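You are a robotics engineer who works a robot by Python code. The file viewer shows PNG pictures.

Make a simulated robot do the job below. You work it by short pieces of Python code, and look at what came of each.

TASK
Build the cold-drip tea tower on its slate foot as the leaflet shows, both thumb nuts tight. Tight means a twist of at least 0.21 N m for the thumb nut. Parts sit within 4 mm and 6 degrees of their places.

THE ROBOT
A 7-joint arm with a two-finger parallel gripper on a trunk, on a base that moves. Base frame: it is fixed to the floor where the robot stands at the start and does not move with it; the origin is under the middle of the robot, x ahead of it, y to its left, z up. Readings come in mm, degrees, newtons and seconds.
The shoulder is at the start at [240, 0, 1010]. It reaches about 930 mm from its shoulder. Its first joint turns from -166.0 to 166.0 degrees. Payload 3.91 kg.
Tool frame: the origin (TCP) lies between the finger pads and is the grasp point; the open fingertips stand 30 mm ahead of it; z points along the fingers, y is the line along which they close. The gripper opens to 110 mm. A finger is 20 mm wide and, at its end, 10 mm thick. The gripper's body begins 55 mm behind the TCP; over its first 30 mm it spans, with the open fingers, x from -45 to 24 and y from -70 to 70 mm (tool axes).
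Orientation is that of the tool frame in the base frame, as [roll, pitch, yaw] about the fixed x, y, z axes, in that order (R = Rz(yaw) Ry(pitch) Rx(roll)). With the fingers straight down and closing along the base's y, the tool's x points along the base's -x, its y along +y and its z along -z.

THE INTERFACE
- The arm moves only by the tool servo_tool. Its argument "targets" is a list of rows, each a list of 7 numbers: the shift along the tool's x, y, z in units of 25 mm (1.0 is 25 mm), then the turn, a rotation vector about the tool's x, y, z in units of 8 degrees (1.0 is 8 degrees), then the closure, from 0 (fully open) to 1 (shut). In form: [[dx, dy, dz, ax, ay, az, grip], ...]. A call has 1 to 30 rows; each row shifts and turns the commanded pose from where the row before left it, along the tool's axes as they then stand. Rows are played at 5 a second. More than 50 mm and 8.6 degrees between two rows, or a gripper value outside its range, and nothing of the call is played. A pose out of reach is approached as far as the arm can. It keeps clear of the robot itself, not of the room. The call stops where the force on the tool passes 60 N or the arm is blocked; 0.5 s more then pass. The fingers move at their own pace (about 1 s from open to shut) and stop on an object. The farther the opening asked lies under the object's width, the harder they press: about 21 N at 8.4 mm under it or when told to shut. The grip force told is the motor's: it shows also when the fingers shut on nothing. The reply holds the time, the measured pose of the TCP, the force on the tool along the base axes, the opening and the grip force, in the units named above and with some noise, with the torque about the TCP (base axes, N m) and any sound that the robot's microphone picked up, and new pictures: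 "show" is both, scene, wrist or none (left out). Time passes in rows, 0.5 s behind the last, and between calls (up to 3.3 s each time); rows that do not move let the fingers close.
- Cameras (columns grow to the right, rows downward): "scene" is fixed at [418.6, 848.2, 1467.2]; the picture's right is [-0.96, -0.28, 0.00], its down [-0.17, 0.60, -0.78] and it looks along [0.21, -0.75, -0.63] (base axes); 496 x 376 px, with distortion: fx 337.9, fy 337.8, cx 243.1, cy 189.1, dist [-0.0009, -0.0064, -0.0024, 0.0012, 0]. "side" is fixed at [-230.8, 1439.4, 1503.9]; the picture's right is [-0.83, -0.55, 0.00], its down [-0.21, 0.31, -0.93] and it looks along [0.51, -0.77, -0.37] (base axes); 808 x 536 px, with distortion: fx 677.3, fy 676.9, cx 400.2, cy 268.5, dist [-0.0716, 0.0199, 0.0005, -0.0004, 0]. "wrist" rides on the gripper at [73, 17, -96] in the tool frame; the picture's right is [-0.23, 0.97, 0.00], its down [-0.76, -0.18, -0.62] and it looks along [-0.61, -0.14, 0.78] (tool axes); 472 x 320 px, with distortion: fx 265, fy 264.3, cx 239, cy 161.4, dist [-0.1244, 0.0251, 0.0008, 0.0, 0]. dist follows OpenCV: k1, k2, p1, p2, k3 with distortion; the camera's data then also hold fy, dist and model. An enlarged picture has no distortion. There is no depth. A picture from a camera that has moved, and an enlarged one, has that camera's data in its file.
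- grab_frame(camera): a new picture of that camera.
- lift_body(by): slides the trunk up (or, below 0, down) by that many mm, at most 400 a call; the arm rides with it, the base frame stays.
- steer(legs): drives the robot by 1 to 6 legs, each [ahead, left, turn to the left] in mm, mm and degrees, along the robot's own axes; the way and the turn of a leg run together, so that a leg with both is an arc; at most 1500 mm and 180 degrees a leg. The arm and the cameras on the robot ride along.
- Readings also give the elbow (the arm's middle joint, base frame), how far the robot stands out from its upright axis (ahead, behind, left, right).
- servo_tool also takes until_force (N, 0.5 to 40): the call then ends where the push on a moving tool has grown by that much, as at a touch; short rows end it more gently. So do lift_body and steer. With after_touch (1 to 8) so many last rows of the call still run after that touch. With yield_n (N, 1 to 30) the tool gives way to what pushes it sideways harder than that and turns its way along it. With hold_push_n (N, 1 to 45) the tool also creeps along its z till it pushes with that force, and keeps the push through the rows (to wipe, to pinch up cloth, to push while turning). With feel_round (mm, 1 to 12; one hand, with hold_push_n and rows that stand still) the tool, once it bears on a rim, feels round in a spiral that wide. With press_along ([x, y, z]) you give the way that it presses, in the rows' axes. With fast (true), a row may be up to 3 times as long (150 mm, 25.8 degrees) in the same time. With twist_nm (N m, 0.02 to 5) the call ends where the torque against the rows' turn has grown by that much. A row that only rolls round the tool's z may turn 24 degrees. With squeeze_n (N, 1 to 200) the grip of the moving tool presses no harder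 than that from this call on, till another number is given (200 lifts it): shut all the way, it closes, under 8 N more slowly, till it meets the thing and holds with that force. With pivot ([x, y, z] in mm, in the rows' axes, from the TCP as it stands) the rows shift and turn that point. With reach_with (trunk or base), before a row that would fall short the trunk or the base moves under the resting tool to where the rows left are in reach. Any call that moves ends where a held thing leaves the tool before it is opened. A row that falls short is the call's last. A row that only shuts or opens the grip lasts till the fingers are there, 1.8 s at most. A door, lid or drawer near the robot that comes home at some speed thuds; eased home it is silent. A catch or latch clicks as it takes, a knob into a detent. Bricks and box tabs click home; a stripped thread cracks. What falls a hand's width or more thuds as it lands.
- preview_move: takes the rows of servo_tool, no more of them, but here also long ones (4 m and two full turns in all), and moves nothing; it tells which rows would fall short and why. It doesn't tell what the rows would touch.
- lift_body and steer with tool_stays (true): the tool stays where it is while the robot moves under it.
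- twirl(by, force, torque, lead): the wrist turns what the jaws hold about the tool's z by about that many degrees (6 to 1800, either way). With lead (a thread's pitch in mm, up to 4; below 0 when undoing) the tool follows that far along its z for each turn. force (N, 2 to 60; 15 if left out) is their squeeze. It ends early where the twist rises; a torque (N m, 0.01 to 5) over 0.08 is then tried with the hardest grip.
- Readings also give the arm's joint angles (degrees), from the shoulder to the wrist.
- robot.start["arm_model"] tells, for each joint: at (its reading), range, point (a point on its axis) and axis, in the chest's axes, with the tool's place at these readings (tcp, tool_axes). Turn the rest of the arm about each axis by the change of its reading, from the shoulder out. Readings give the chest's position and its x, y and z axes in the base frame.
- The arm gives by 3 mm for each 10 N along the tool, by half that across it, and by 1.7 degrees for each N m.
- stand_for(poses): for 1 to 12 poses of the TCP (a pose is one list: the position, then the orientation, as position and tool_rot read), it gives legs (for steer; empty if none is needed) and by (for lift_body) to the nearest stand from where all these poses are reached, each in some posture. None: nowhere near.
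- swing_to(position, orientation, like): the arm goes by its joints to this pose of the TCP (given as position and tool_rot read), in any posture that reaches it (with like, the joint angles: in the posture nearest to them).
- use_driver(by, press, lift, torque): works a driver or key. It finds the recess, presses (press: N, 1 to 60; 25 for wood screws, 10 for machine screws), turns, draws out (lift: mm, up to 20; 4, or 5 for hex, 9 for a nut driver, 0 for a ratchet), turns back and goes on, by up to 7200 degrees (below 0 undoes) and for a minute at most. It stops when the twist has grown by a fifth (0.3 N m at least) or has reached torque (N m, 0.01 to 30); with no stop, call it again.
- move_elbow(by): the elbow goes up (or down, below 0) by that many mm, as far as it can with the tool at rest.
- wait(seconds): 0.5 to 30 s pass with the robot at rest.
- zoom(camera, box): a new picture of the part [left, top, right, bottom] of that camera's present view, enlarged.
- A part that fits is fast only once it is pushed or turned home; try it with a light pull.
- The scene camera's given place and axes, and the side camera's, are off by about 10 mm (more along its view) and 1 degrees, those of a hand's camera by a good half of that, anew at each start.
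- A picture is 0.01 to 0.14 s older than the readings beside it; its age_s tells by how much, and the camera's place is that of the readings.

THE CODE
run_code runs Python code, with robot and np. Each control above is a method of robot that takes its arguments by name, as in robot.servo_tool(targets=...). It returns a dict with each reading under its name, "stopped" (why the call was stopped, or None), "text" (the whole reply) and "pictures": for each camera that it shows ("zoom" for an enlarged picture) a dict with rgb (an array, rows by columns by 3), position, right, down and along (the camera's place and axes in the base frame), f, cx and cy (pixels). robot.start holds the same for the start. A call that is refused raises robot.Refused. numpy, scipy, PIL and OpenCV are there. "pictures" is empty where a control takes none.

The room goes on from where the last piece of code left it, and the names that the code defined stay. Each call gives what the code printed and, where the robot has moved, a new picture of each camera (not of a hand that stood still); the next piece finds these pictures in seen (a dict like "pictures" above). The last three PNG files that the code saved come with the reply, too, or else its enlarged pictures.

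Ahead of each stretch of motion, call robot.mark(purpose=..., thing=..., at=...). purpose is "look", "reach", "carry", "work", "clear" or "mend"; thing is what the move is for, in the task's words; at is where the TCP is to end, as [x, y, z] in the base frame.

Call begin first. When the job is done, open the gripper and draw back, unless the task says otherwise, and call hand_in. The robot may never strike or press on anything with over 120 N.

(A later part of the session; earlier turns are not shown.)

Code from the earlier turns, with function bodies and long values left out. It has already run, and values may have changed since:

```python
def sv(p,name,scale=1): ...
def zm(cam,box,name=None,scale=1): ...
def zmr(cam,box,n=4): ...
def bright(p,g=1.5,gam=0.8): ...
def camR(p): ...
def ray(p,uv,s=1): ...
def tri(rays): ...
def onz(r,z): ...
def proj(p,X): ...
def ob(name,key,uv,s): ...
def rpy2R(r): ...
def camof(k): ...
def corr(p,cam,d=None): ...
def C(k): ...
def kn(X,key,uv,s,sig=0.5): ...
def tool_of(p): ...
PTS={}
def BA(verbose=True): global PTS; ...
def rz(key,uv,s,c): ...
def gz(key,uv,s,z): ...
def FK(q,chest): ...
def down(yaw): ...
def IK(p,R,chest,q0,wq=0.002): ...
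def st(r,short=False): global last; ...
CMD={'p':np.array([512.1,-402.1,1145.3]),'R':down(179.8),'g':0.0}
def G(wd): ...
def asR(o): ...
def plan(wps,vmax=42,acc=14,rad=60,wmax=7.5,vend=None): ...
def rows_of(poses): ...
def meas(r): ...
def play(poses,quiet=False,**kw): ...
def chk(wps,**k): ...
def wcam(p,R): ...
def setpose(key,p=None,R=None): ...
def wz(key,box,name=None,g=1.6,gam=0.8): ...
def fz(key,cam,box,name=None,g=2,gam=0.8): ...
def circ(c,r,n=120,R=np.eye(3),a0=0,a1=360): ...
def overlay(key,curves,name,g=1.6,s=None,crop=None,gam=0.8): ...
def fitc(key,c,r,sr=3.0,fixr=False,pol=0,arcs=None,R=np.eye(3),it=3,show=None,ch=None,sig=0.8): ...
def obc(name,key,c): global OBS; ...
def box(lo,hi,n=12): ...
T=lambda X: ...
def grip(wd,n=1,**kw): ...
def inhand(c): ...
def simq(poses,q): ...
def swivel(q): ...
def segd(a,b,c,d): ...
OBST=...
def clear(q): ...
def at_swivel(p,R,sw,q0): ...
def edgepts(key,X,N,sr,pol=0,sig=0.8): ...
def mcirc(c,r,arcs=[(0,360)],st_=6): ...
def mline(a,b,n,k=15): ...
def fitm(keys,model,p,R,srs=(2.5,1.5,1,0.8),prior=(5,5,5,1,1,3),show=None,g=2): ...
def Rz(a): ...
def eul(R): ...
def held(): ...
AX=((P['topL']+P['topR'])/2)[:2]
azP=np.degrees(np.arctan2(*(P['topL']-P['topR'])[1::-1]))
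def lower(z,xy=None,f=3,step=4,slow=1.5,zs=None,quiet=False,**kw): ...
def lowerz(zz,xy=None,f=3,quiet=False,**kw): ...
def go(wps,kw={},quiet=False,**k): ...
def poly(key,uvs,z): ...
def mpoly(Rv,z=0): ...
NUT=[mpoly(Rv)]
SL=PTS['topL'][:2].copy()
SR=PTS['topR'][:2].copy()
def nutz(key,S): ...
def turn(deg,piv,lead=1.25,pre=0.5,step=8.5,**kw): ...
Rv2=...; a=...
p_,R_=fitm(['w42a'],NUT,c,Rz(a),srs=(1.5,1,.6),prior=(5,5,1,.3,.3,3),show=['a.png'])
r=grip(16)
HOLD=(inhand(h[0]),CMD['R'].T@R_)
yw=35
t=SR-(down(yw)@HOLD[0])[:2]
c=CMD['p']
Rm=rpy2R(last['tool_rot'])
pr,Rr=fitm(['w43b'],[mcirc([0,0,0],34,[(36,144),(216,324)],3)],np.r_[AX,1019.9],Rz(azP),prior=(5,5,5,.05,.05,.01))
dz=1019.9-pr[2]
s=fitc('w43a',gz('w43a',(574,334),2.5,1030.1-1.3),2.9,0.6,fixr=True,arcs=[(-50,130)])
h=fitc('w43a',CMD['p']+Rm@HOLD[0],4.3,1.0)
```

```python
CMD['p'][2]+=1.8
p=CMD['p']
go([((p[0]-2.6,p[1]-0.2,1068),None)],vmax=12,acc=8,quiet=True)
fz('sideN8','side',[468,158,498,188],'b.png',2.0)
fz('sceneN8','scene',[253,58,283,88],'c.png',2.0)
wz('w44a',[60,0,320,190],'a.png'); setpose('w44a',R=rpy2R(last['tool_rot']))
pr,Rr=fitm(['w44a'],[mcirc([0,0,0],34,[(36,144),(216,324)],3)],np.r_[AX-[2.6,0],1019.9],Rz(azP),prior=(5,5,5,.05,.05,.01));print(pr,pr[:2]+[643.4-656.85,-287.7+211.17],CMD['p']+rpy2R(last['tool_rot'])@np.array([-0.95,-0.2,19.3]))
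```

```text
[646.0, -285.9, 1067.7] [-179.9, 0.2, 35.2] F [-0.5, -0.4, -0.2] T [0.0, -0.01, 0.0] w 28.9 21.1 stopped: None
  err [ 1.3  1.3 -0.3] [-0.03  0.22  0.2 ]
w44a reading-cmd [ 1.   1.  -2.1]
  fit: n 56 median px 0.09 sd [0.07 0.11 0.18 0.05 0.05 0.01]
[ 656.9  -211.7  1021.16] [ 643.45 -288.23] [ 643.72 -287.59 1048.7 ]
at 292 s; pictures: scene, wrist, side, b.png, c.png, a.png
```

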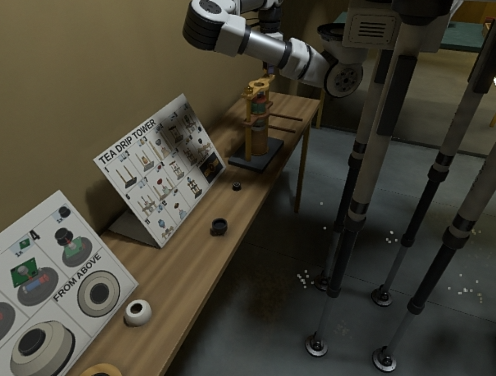

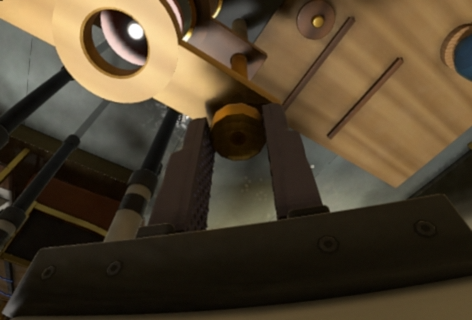

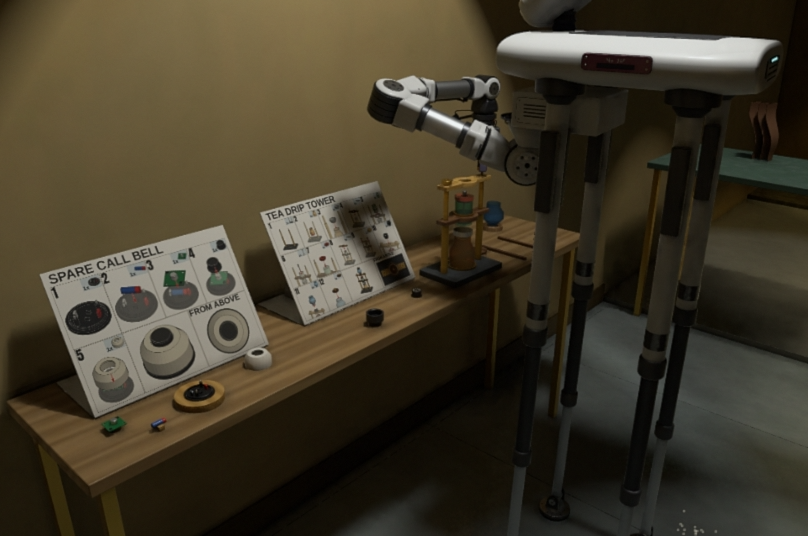

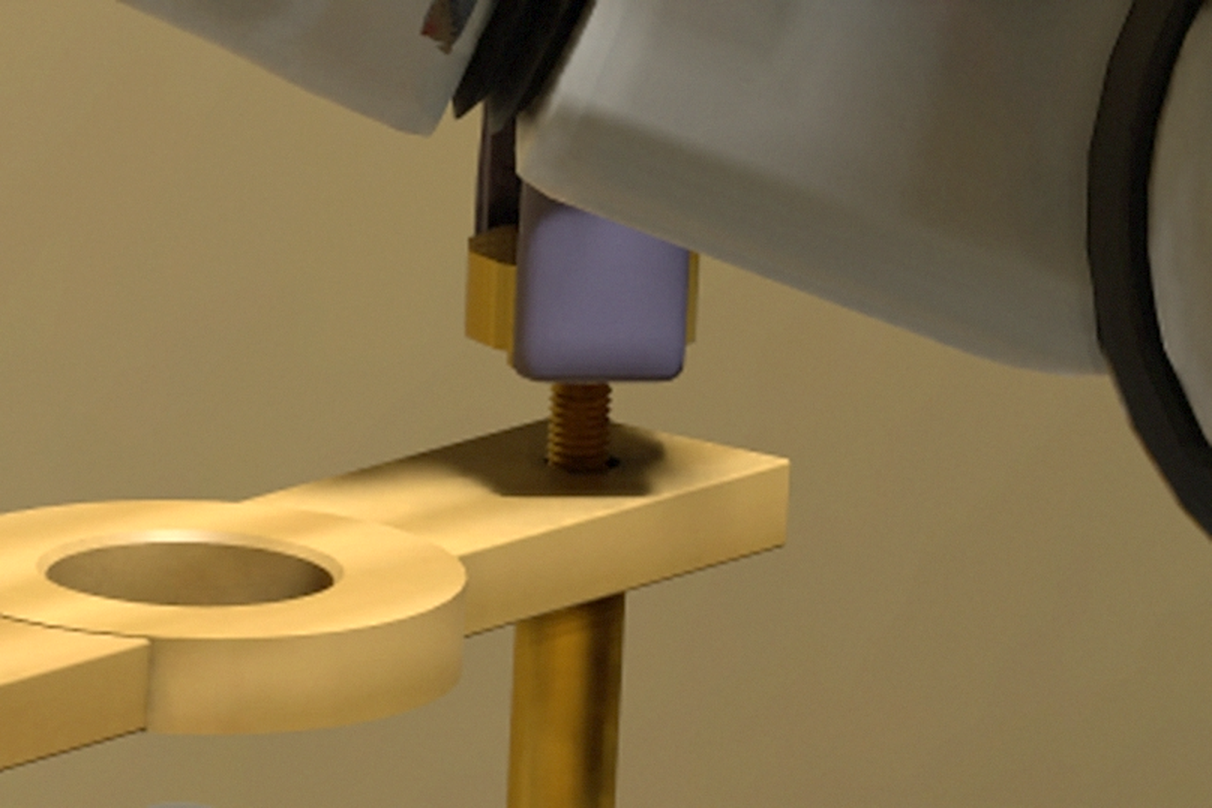

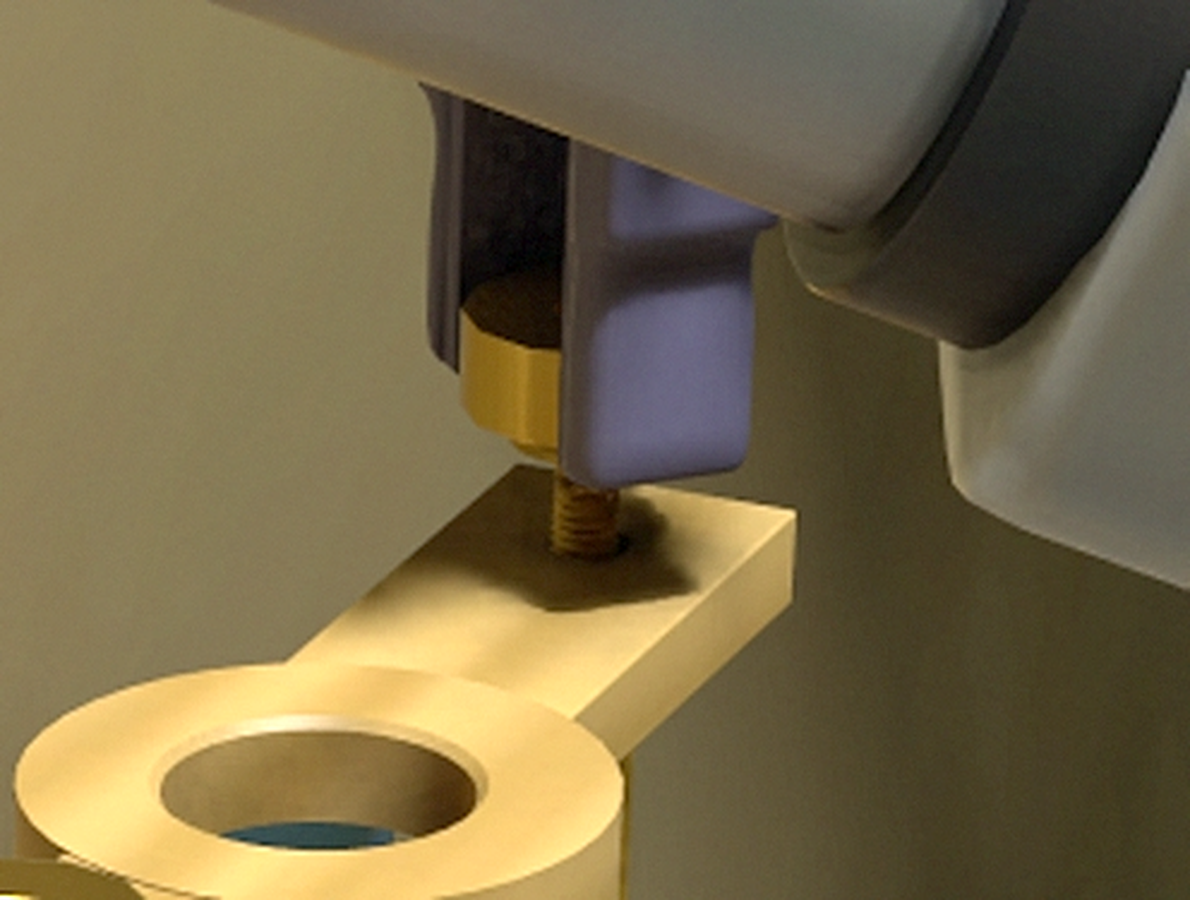

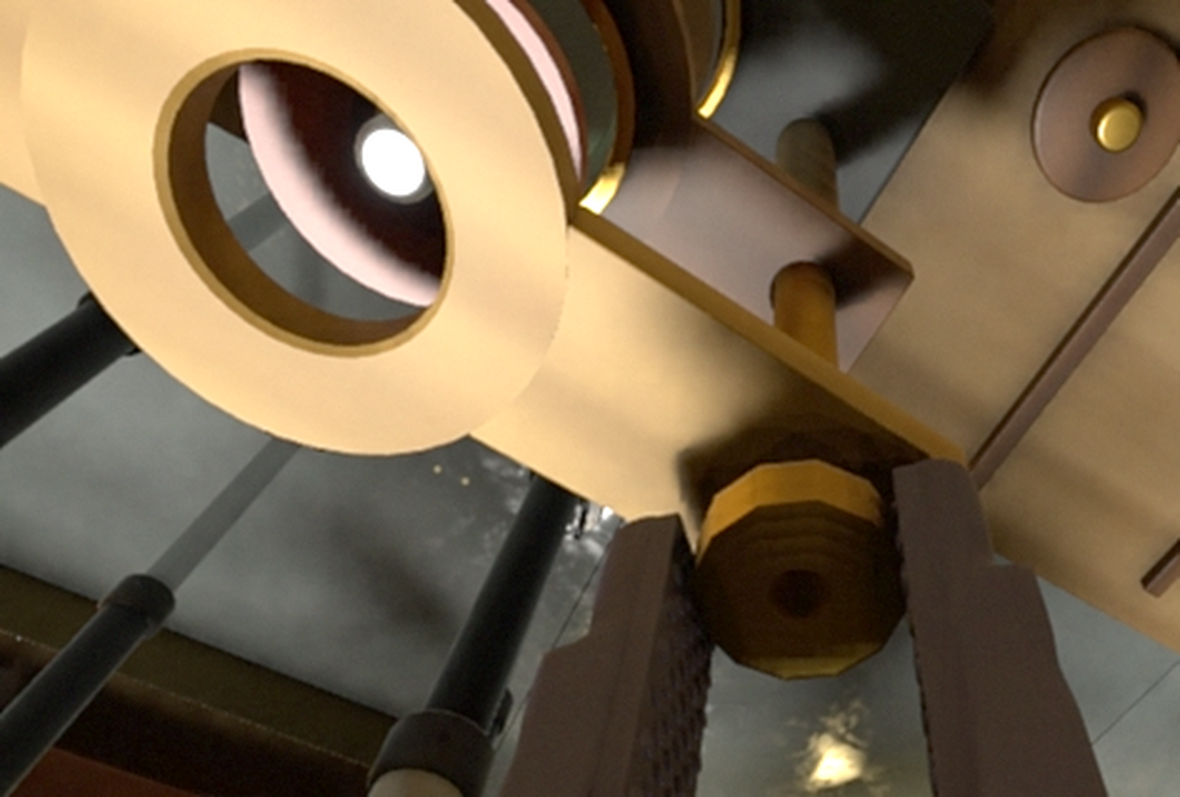

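```python
import inspect
print(CMD)
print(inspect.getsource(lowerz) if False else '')
st(last,True)
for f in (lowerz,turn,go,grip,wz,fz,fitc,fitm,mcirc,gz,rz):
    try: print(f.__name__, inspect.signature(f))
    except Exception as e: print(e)
```

```text
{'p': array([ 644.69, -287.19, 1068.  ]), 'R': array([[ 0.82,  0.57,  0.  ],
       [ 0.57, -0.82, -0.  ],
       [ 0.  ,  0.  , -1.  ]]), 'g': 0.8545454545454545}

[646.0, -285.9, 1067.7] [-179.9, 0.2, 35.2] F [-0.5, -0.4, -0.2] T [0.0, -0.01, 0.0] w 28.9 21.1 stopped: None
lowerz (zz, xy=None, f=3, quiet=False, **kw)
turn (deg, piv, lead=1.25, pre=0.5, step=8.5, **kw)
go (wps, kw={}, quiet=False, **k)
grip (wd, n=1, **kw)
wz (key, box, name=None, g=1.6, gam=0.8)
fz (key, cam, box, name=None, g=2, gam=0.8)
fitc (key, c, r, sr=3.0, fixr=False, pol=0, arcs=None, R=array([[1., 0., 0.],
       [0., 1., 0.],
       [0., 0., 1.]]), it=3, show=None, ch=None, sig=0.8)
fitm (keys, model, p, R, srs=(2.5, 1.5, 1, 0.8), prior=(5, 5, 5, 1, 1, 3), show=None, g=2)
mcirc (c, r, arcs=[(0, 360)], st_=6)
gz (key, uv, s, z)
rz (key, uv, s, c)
at 292 s; pictures: none, as the robot has not moved
```

```python
xy=CMD['p'][:2]+[-0.2,-0.45]
r=lowerz([1066.5,1065,1064,1063,1062,1061,1060,1059,1058,1057,1056],xy=xy,f=2.5)
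print(CMD['p'])
fz('n2s','side',[428,150,502,200],'b.png')
```

```text
time_s: 294.1
position: [646.7, -287.3, 1060.3]
tool_rot: [-180.0, 0.1, 35.3]
ft_force: [0.1, 0.1, 0.9]
wrist_torque: [0.02, -0.05, 0.02]
gripper_width: 28.9
grasp_force: 20.6
joint angles: [-27.4, 109.0, 74.4, 133.6, 65.7, 87.7, -143.6]
elbow: [730.0, 62.1, 1264.4]
joints allow a turn about the tool's z of: [320.0, -30.0]
trunk travel left (down, up): [-654.0, 29.0]
robot x, y, heading: [171.2, -59.3, 0.1]
stands out: [628.0, 340.0, 340.0, 340.0]
chest position: [313.7, -61.2, 1139.3]
chest axes: [[1.0, -0.0015, 0.0], [0.0015, 1.0, 0.0], [0.0, 0.0, 1.0]]
stopped in row 9: the force on the tool changed by as much as was asked; the commanded pose now lies on the row's line, as far along as the tool got
  err [2.2 0.3 0.5]
[ 644.49 -287.64 1059.8 ]
at 294 s; pictures: scene, wrist, side, b.png
```

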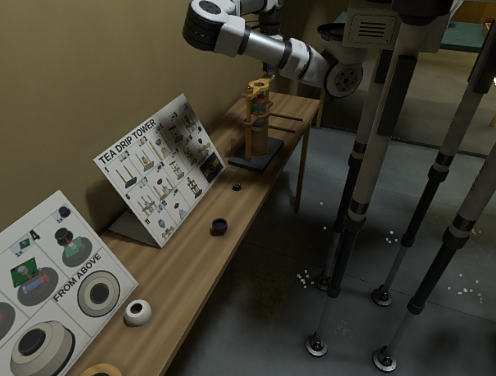

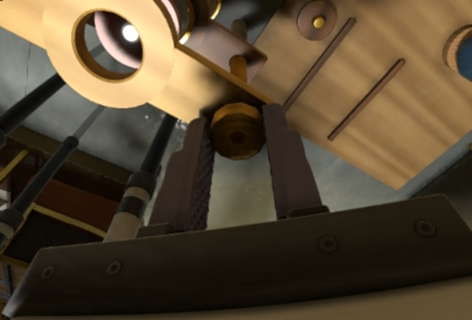

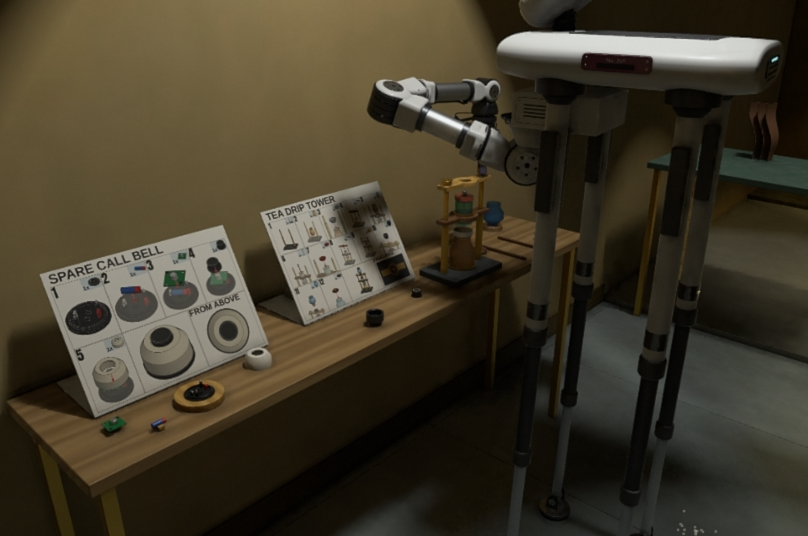

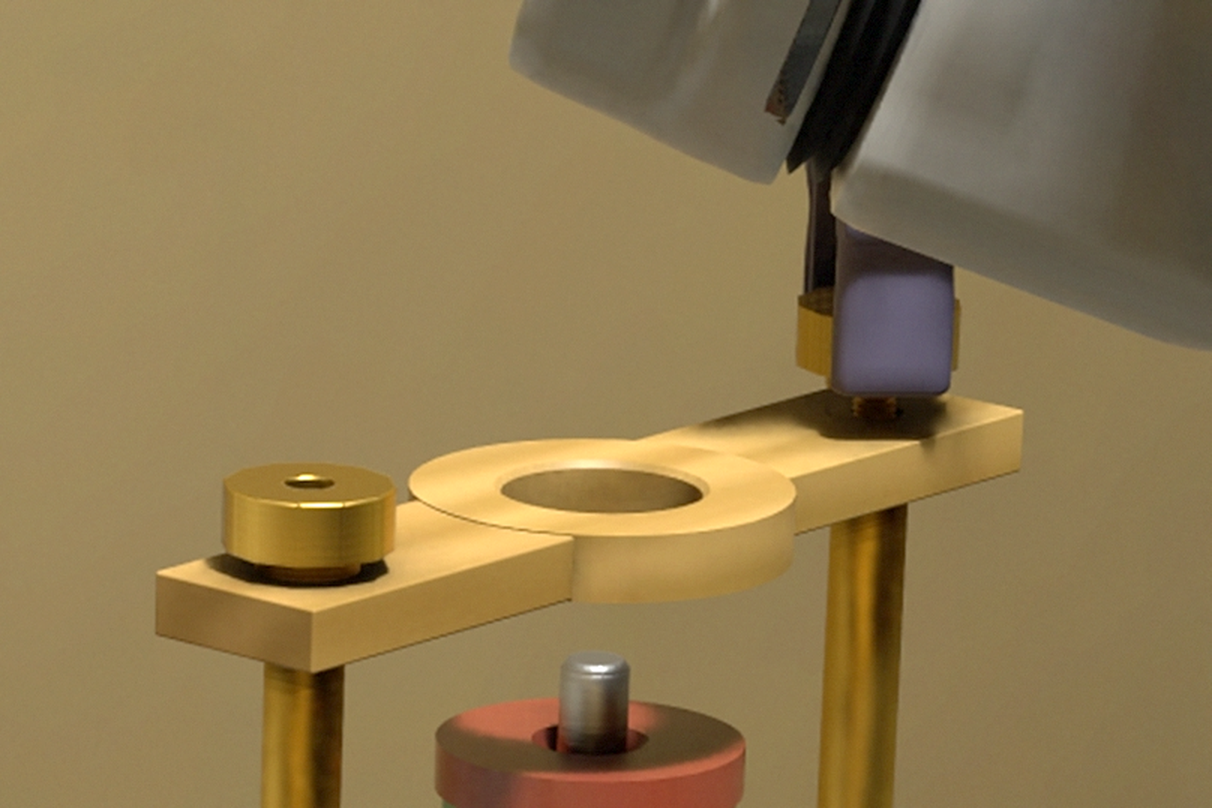

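```python
robot.mark(purpose='work',thing='second thumb nut',at=[645.0,-287.5,1058.5])
r=turn(255,[-0.8,0],twist_nm=0.15)
print(CMD['p'], eul(CMD['R']))
fz('n2s2','side',[428,150,502,200],'b.png')
```

```text
time_s: 300.5
position: [645.2, -287.0, 1058.6]
tool_rot: [179.9, 0.0, 140.2]
ft_force: [2.8, 2.4, 0.8]
wrist_torque: [0.04, -0.08, 0.04]
gripper_width: 27.0
grasp_force: 21.1
joint angles: [-24.4, 100.1, 70.9, 133.7, 69.5, 96.5, 107.6]
elbow: [748.7, 57.0, 1211.3]
joints allow a turn about the tool's z of: [70.0, -290.0]
trunk travel left (down, up): [-654.0, 29.0]
robot x, y, heading: [171.2, -59.3, 0.1]
stands out: [646.0, 340.0, 340.0, 340.0]
chest position: [314.4, -59.6, 1136.0]
chest axes: [[1.0, -0.0014, 0.0], [0.0014, 1.0, -0.0001], [0.0, 0.0001, 1.0]]
  err [2.  0.6 0.2] [ 0.08 -0.06  0.2 ]
[ 643.22 -287.59 1058.41] [180.   0. 140.]
at 300 s; pictures: scene, wrist, side, b.png
```

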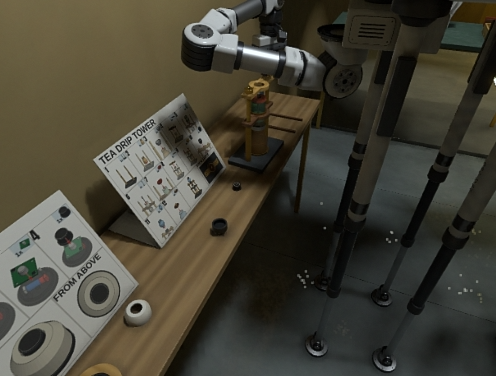

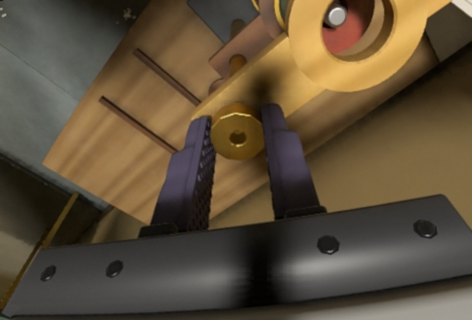

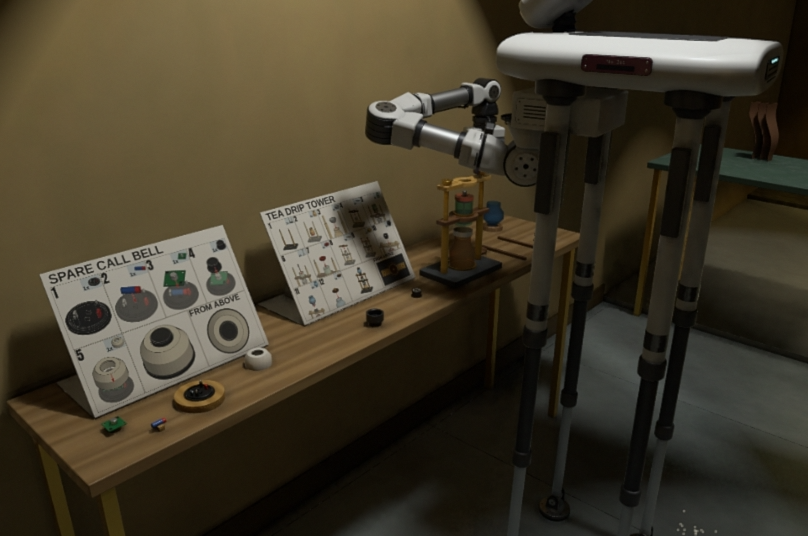

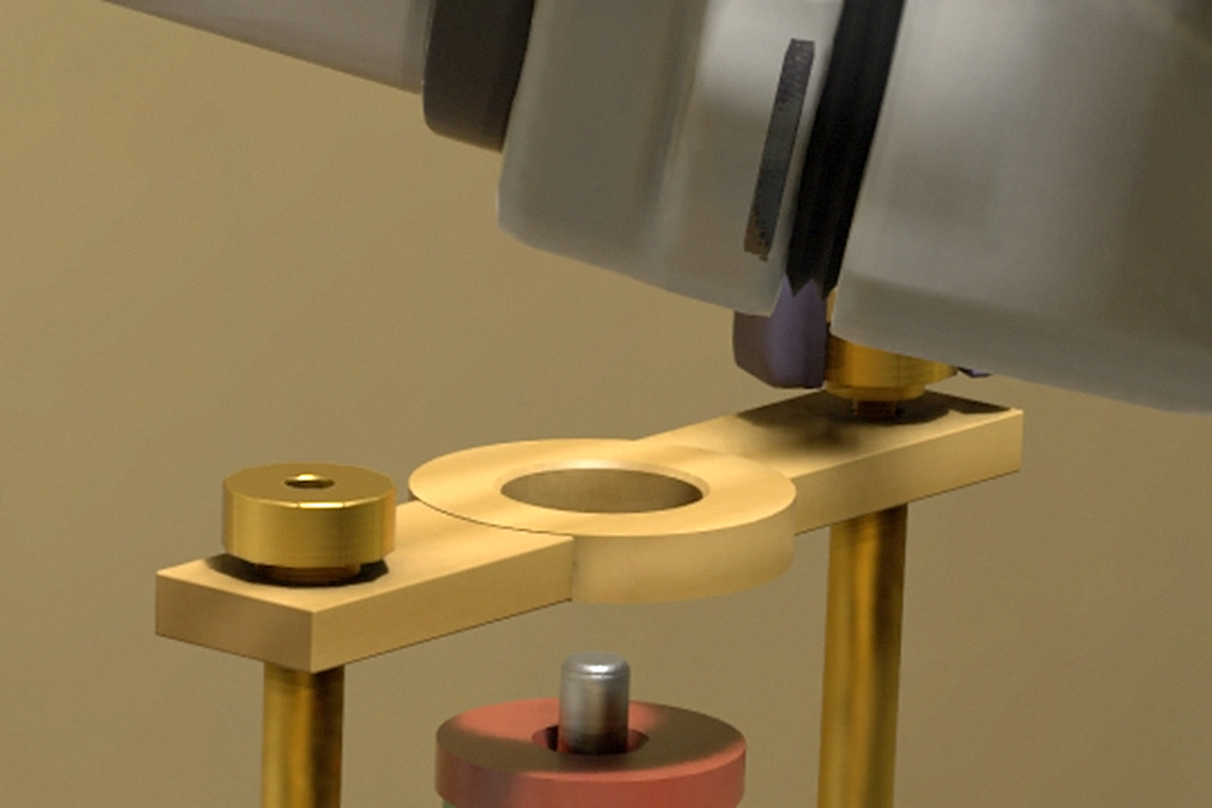

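```python
wz('n2w2',[196,95,280,175],'a.png')
f=fitc('n2w2',T([0,0,19.3]),4.3,1.5)
print(f); 
try: print(inhand(f[0]))
except Exception as e: print(e)
```

```text
n2w2 reading-cmd [1.  1.2 0.3]
(array([ 643.7 , -288.18, 1039.11]), np.float64(4.42), 0.07, 84)
[-0.75 -0.15 19.3 ]
at 300 s; pictures: a.png
```

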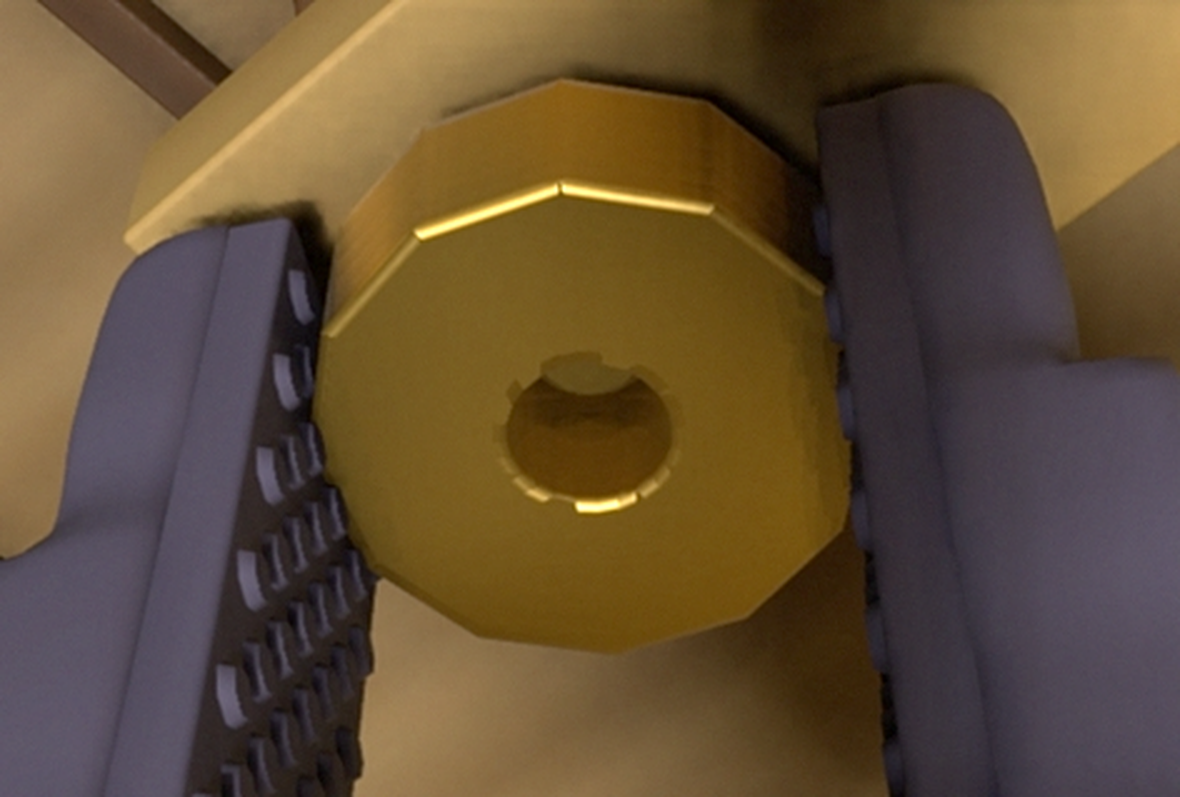

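```python
for o in OBST: print(o)
q=np.array(last['joint angles'] if 'joint angles' in last else last['joint_angles'])
print(q, swivel(q), clear(q))
for sw in (10,0,-10,-20,-30):
    qq=at_swivel(CMD['p'],CMD['R'],sw,q)
    try:
        print(sw, np.round(qq,0), clear(qq))
    except Exception as e:
        print(sw,qq,e)
```

```text
(array([ 674.6, -134.7,  760. ]), array([ 674.6, -134.7, 1030. ]), 7)
(array([ 645.6, -287.7,  760. ]), array([ 645.6, -287.7, 1030. ]), 7)
[-24.4 100.1  70.9 133.7  69.5  96.5 107.6] 2.1 156
10 [-26. 107.  74. 134.  67.  89. 110.] 174
0 [-24.  98.  70. 134.  70.  98. 107.] 149
-10 [-20.  89.  67. 134.  74. 107. 104.] 120
-20 [-16.  81.  63. 134.  77. 116. 101.] 87
-30 [-12.  73.  58. 134.  80. 125.  99.] 53
at 300 s; pictures: none, as the robot has not moved
```

```python
for k,v in PTS.items(): print(k,np.round(v,0))
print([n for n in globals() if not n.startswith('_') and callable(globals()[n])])
```

```text
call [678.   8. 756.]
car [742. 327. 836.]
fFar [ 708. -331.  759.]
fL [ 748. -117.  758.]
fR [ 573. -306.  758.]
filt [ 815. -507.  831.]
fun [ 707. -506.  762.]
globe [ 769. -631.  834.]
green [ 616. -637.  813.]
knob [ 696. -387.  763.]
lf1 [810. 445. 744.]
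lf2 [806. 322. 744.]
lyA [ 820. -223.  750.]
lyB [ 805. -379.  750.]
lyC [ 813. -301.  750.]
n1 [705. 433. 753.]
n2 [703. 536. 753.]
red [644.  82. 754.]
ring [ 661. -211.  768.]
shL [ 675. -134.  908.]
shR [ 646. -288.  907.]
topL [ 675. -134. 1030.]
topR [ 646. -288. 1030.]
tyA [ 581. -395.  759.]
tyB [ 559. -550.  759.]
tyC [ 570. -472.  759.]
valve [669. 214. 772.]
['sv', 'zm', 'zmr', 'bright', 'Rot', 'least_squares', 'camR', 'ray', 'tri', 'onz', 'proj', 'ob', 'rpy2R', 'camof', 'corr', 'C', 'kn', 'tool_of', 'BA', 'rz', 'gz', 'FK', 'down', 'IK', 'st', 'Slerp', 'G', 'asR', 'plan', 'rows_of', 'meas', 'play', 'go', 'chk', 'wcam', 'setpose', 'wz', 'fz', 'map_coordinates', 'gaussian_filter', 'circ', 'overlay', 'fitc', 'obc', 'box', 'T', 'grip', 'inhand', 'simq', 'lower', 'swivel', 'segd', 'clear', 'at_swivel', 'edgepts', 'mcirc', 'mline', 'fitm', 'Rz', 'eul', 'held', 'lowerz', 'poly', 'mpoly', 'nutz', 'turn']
at 300 s; pictures: none, as the robot has not moved
```

```python
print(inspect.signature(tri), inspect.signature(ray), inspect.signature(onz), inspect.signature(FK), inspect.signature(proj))
import cv2
def pixray(pic,uv):
    K=np.array([[pic['f'],0,pic['cx']],[0,pic.get('fy',pic['f']),pic['cy']],[0,0,1]],float)
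    d=np.array(pic.get('dist',[0,0,0,0,0]),float)
    x=cv2.undistortPoints(np.array([[uv]],float),K,d)[0,0]
    v=np.array(pic['right'])*x[0]+np.array(pic['down'])*x[1]+np.array(pic['along'])
    return np.array(pic['position'],float),v/np.linalg.norm(v)
def tri2(rs):
    A=np.zeros((3,3));b=np.zeros(3)
    for o,d in rs:
        M=np.eye(3)-np.outer(d,d);A+=M;b+=M@o
    return np.linalg.solve(A,b)
for a,b in (((184,94),(378,182)),((94,160),(261,213)),((229,167),(413,278)),((161,247),(304,323))):
    print(np.round(tri2([pixray(seen['scene'],a),pixray(seen['side'],b)])))
for sw in (0,-17,-25):
    qq=at_swivel(CMD['p'],CMD['R'],sw,q); out=FK(qq)
    print(sw,[np.round(x) for x in out] if isinstance(out,tuple) else out)
```

```text
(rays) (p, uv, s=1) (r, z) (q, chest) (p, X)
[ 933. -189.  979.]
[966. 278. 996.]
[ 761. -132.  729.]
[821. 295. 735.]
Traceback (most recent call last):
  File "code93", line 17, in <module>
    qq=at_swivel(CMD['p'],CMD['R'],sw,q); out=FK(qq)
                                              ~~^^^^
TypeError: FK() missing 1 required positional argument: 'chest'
at 300 s; pictures: none, as the robot has not moved
```

```python
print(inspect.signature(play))
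p=CMD['p']+np.array([1.1,0.0,-0.3])
d=CMD['R'].T@(p-CMD['p'])/25
r=robot.servo_tool(targets=[[d[0],d[1],d[2],0,0,0,G(36)]])
CMD['p']=p;CMD['g']=G(36);last=r
st(r,True)
wz('n2w3',[196,95,280,175],'a.png')
f=fitc('n2w3',T([0,0,19.0]),4.3,1.5)
print(f,inhand(f[0]))
```

```text
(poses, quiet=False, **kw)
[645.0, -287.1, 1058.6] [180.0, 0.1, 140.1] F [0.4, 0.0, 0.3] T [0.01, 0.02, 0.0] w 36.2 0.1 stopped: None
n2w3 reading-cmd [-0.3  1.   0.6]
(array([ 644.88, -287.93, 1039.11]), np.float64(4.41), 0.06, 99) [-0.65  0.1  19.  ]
at 301 s; pictures: scene, wrist, side, a.png
```

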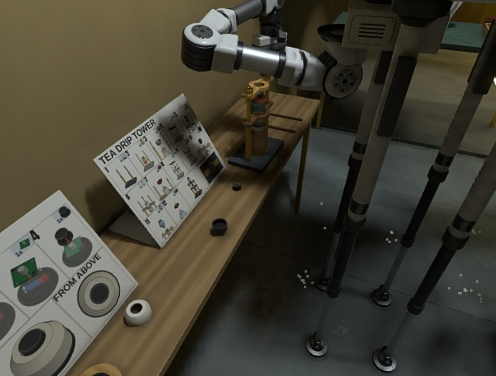

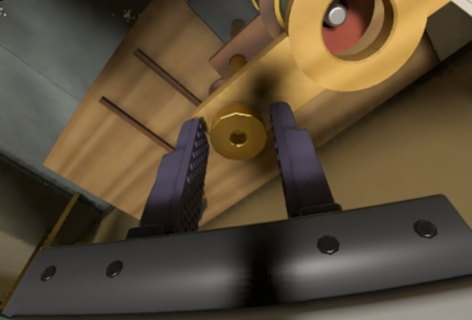

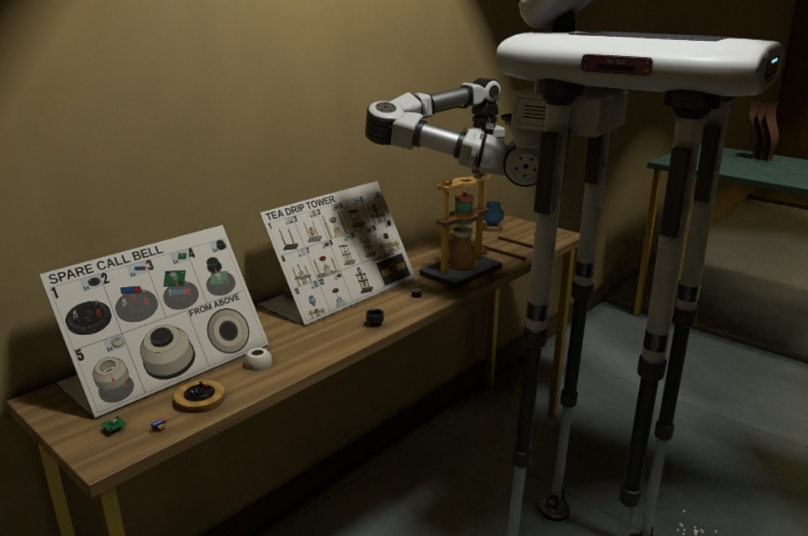

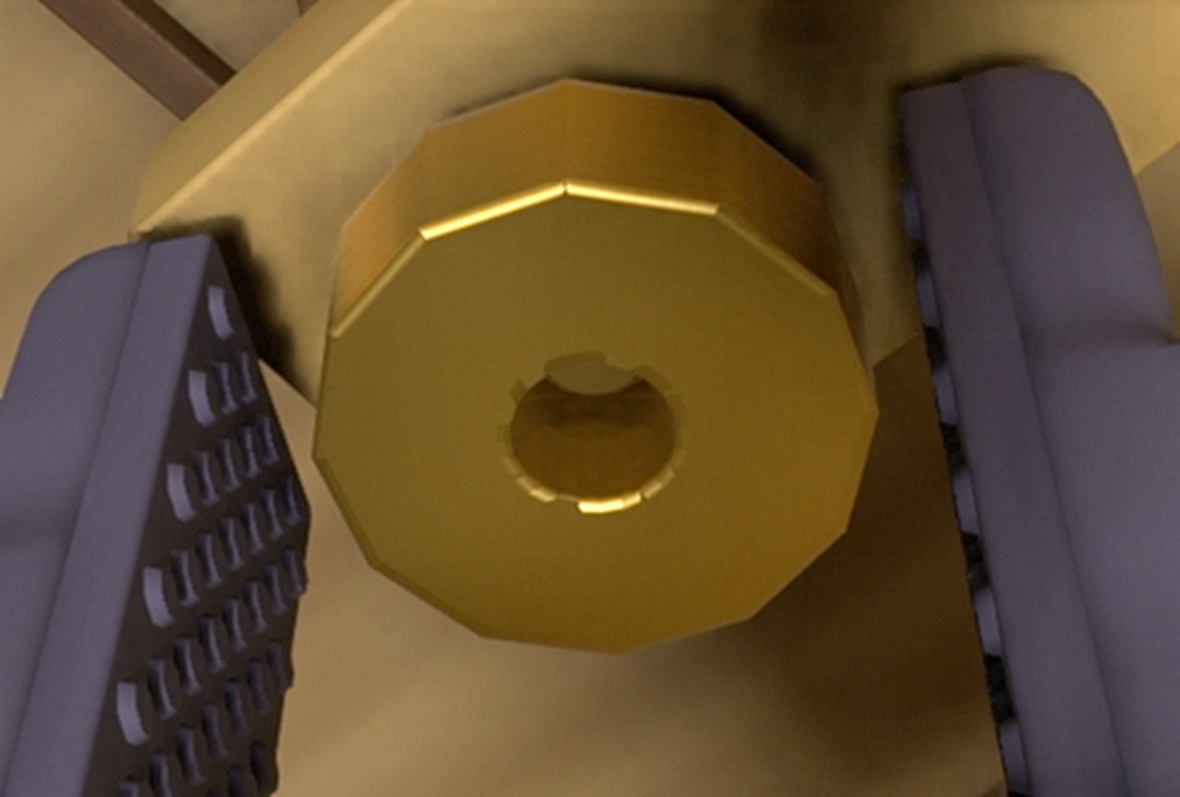

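```python
robot.mark(purpose='work',thing='second thumb nut',at=[645.5,-287.5,1054])
r=robot.twirl(by=1800,force=15,torque=0.3,lead=1.25)
last=r
print(r['text'])
fz('n2s3','side',[428,150,502,200],'b.png')
```

```text
time_s: 368.5
position: [645.3, -287.6, 1054.6]
tool_rot: [179.7, 0.9, 89.4]
ft_force: [-0.1, 0.3, 0.1]
mean force: [-0.14, -0.18, -0.21]
wrist_torque: [0.01, 0.0, 0.01]
gripper_width: 42.3
grasp_force: 0.0
joint angles: [-21.2, 89.8, 67.1, 134.4, 74.5, 105.6, 155.1]
elbow: [760.6, 36.1, 1148.9]
trunk travel left (down, up): [-652.0, 31.0]
robot x, y, heading: [171.2, -59.3, 0.1]
stands out: [655.0, 340.0, 340.0, 340.0]
chest position: [314.4, -59.7, 1136.2]
chest axes: [[1.0, -0.0015, 0.0], [0.0015, 1.0, 0.0], [0.0, 0.0, 1.0]]
fingers rolled: 1130.0
strokes: 7
at 369 s; pictures: scene, wrist, side, b.png
```

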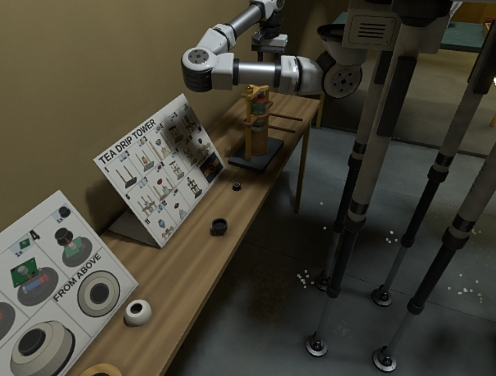

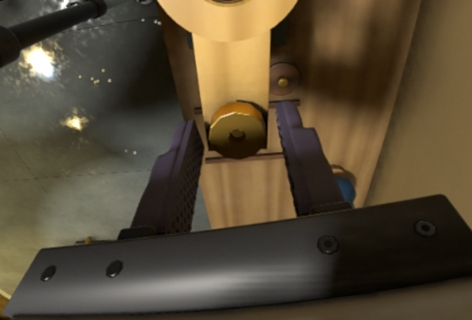

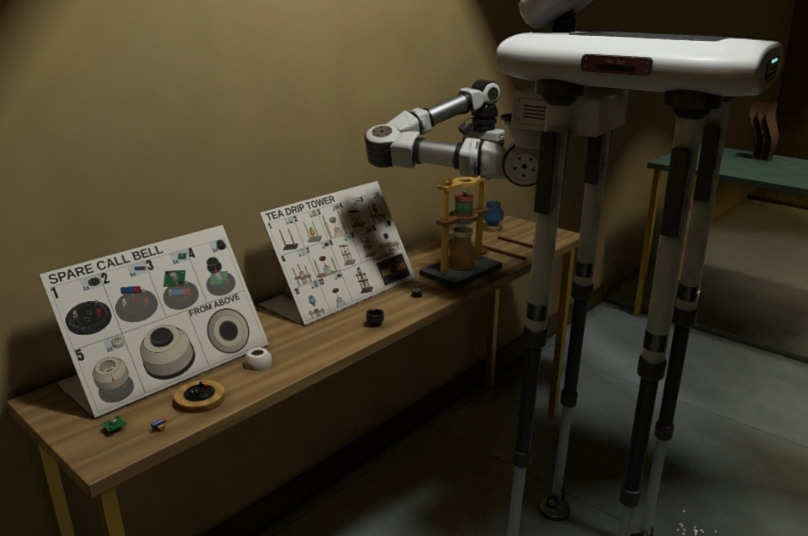

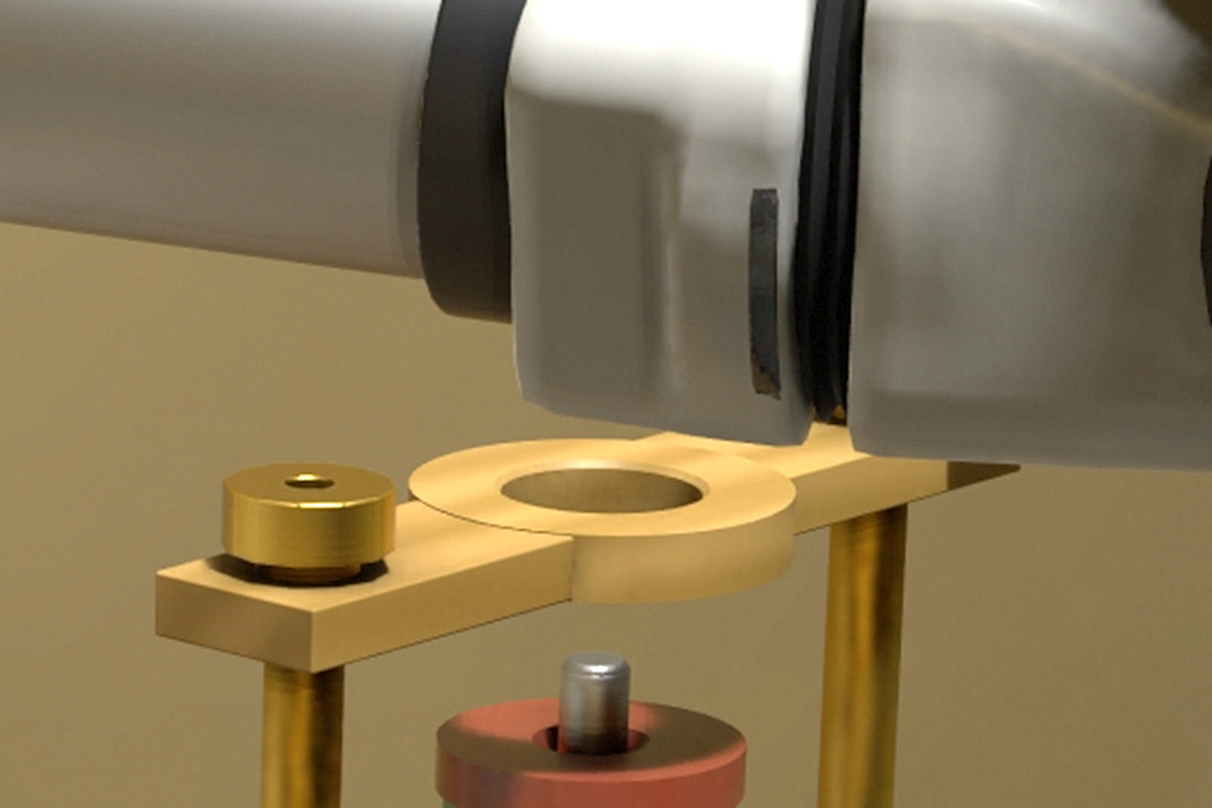

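```python
r=robot.twirl(by=720,force=15,torque=0.3,lead=1.25)
last=r
print(r['text'])
```

```text
time_s: 403.2
position: [645.1, -287.4, 1054.2]
tool_rot: [-179.8, 0.0, -129.4]
ft_force: [0.4, 0.6, 0.4]
mean force: [-0.07, -0.16, 0.01]
wrist_torque: [0.04, 0.02, -0.01]
gripper_width: 42.2
grasp_force: 0.2
joint angles: [-27.4, 109.2, 75.0, 134.1, 66.2, 86.9, 20.8]
elbow: [730.0, 64.8, 1263.8]
trunk travel left (down, up): [-652.0, 31.0]
robot x, y, heading: [171.2, -59.3, 0.1]
stands out: [628.0, 340.0, 340.0, 340.0]
chest position: [314.4, -59.7, 1136.2]
chest axes: [[1.0, -0.0015, 0.0], [0.0015, 1.0, 0.0], [0.0, 0.0, 1.0]]
fingers rolled: 214.0
strokes: 4
stopped: the twist at the wrist rose to the torque asked for
at 403 s; pictures: scene, wrist, side
```

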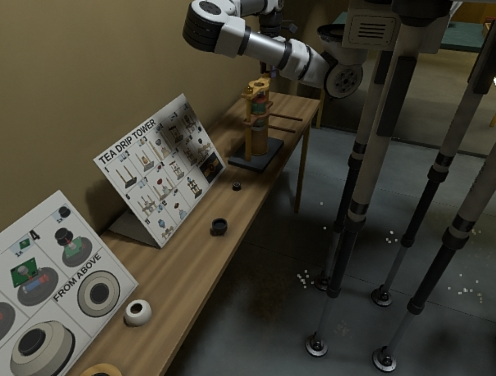

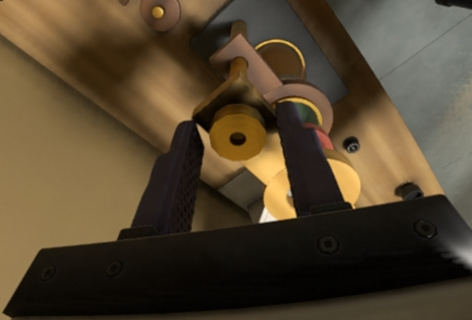

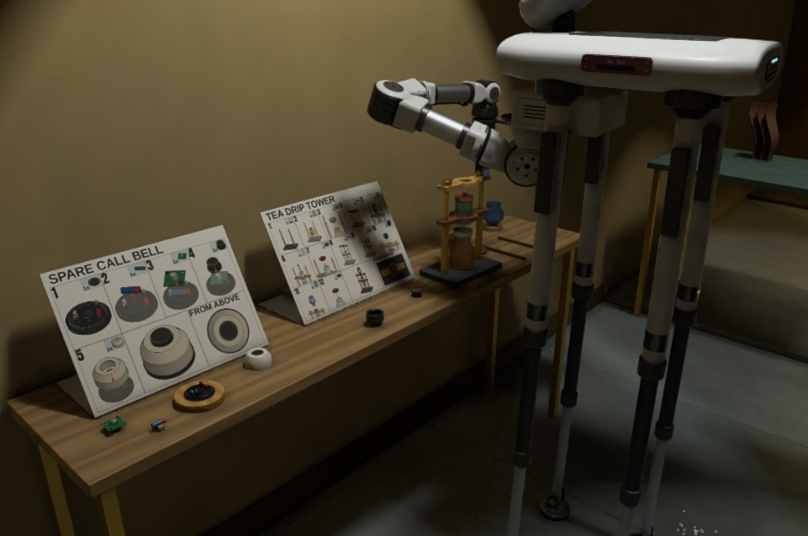

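```python
pos=np.array(last['position']); CMD['p']=pos-[0,0,0.8]; CMD['R']=rpy2R(last['tool_rot']); CMD['g']=G(42.2)
print(CMD, eul(CMD['R']))
fz('n2s4','side',[428,150,502,200],'b.png')
wz('n2w4',[190,75,290,175],'a.png')
```

```text
{'p': array([ 645.1, -287.4, 1053.4]), 'R': array([[-0.63, -0.77,  0.  ],
       [-0.77,  0.63, -0.  ],
       [ 0.  , -0.  , -1.  ]]), 'g': 0.6163636363636363} [-179.8    0.  -129.4]
n2w4 reading-cmd [ 0.1  1.5 -1.5]
at 403 s; pictures: b.png, a.png
```

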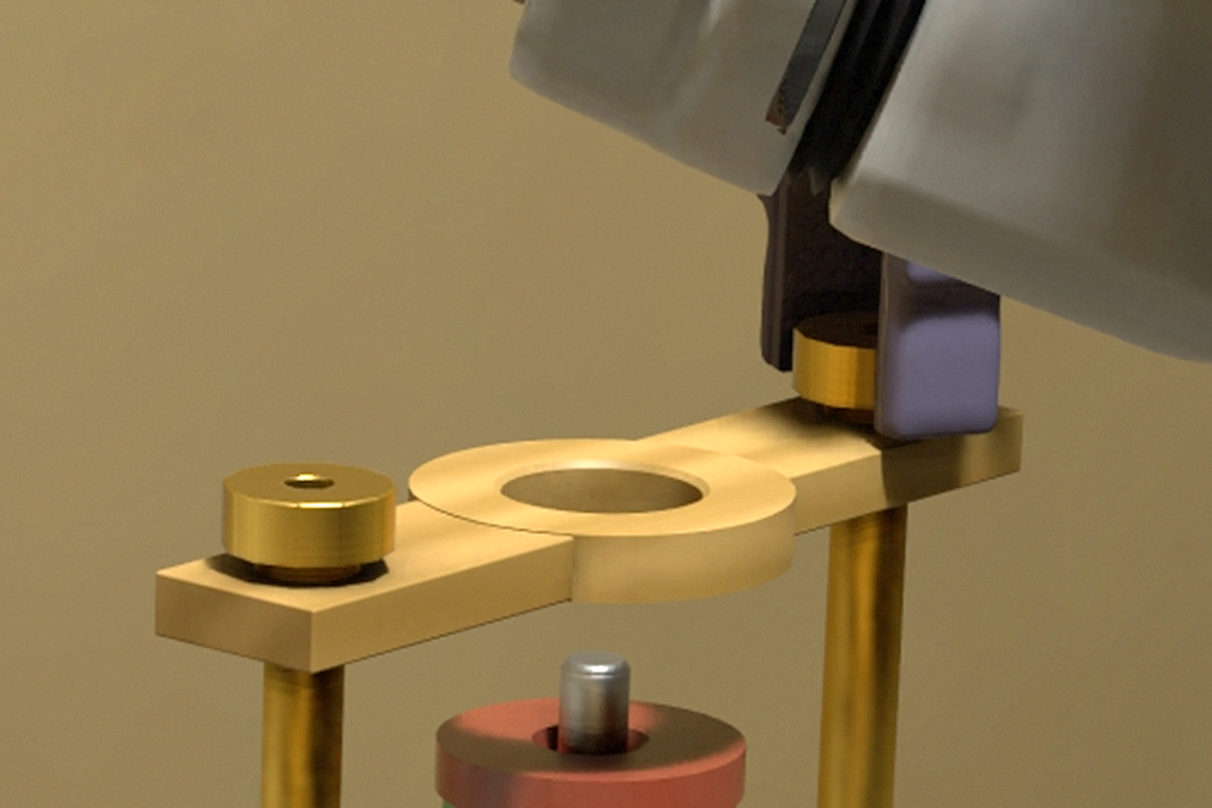

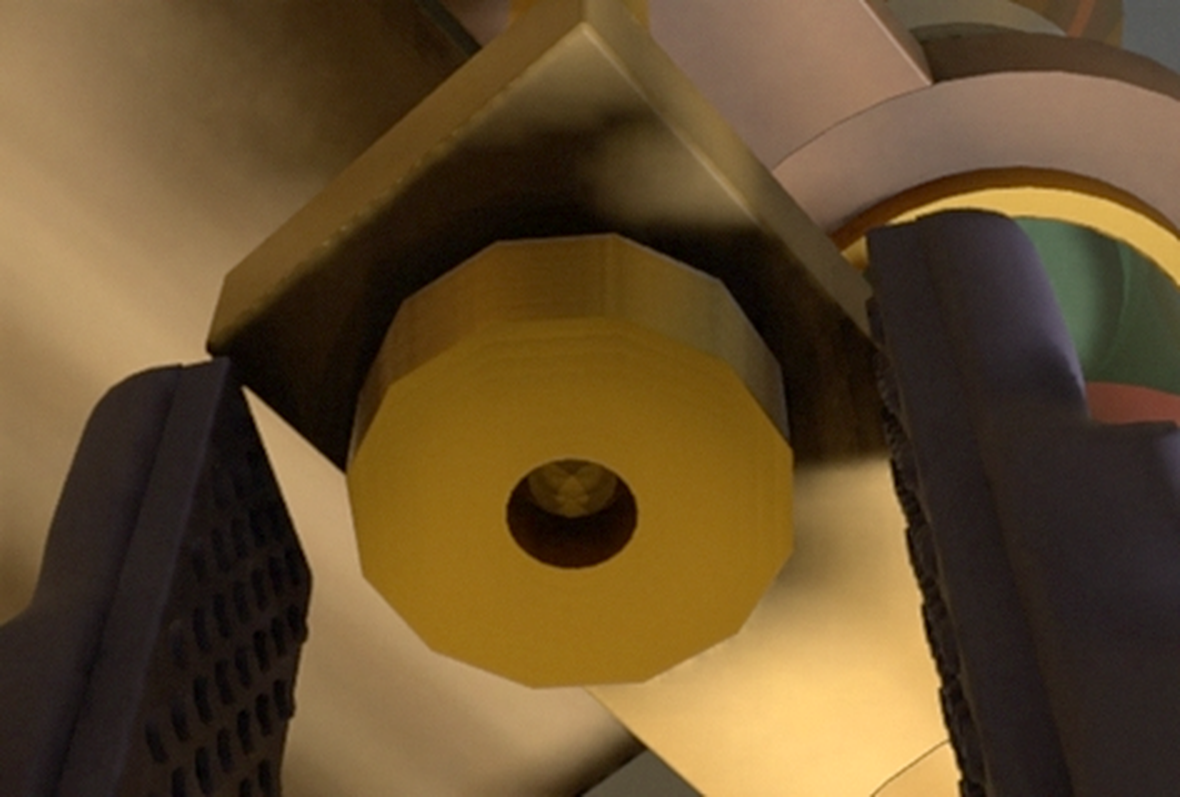

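```python
fz('lf1','scene',[140,150,235,245],'a.png',3)
fz('lf2','side',[285,245,415,330],'b.png',2.5)
fz('vv','scene',[200,175,252,245],'c.png',3)
```

```text
at 403 s; pictures: a.png, b.png, c.png
```

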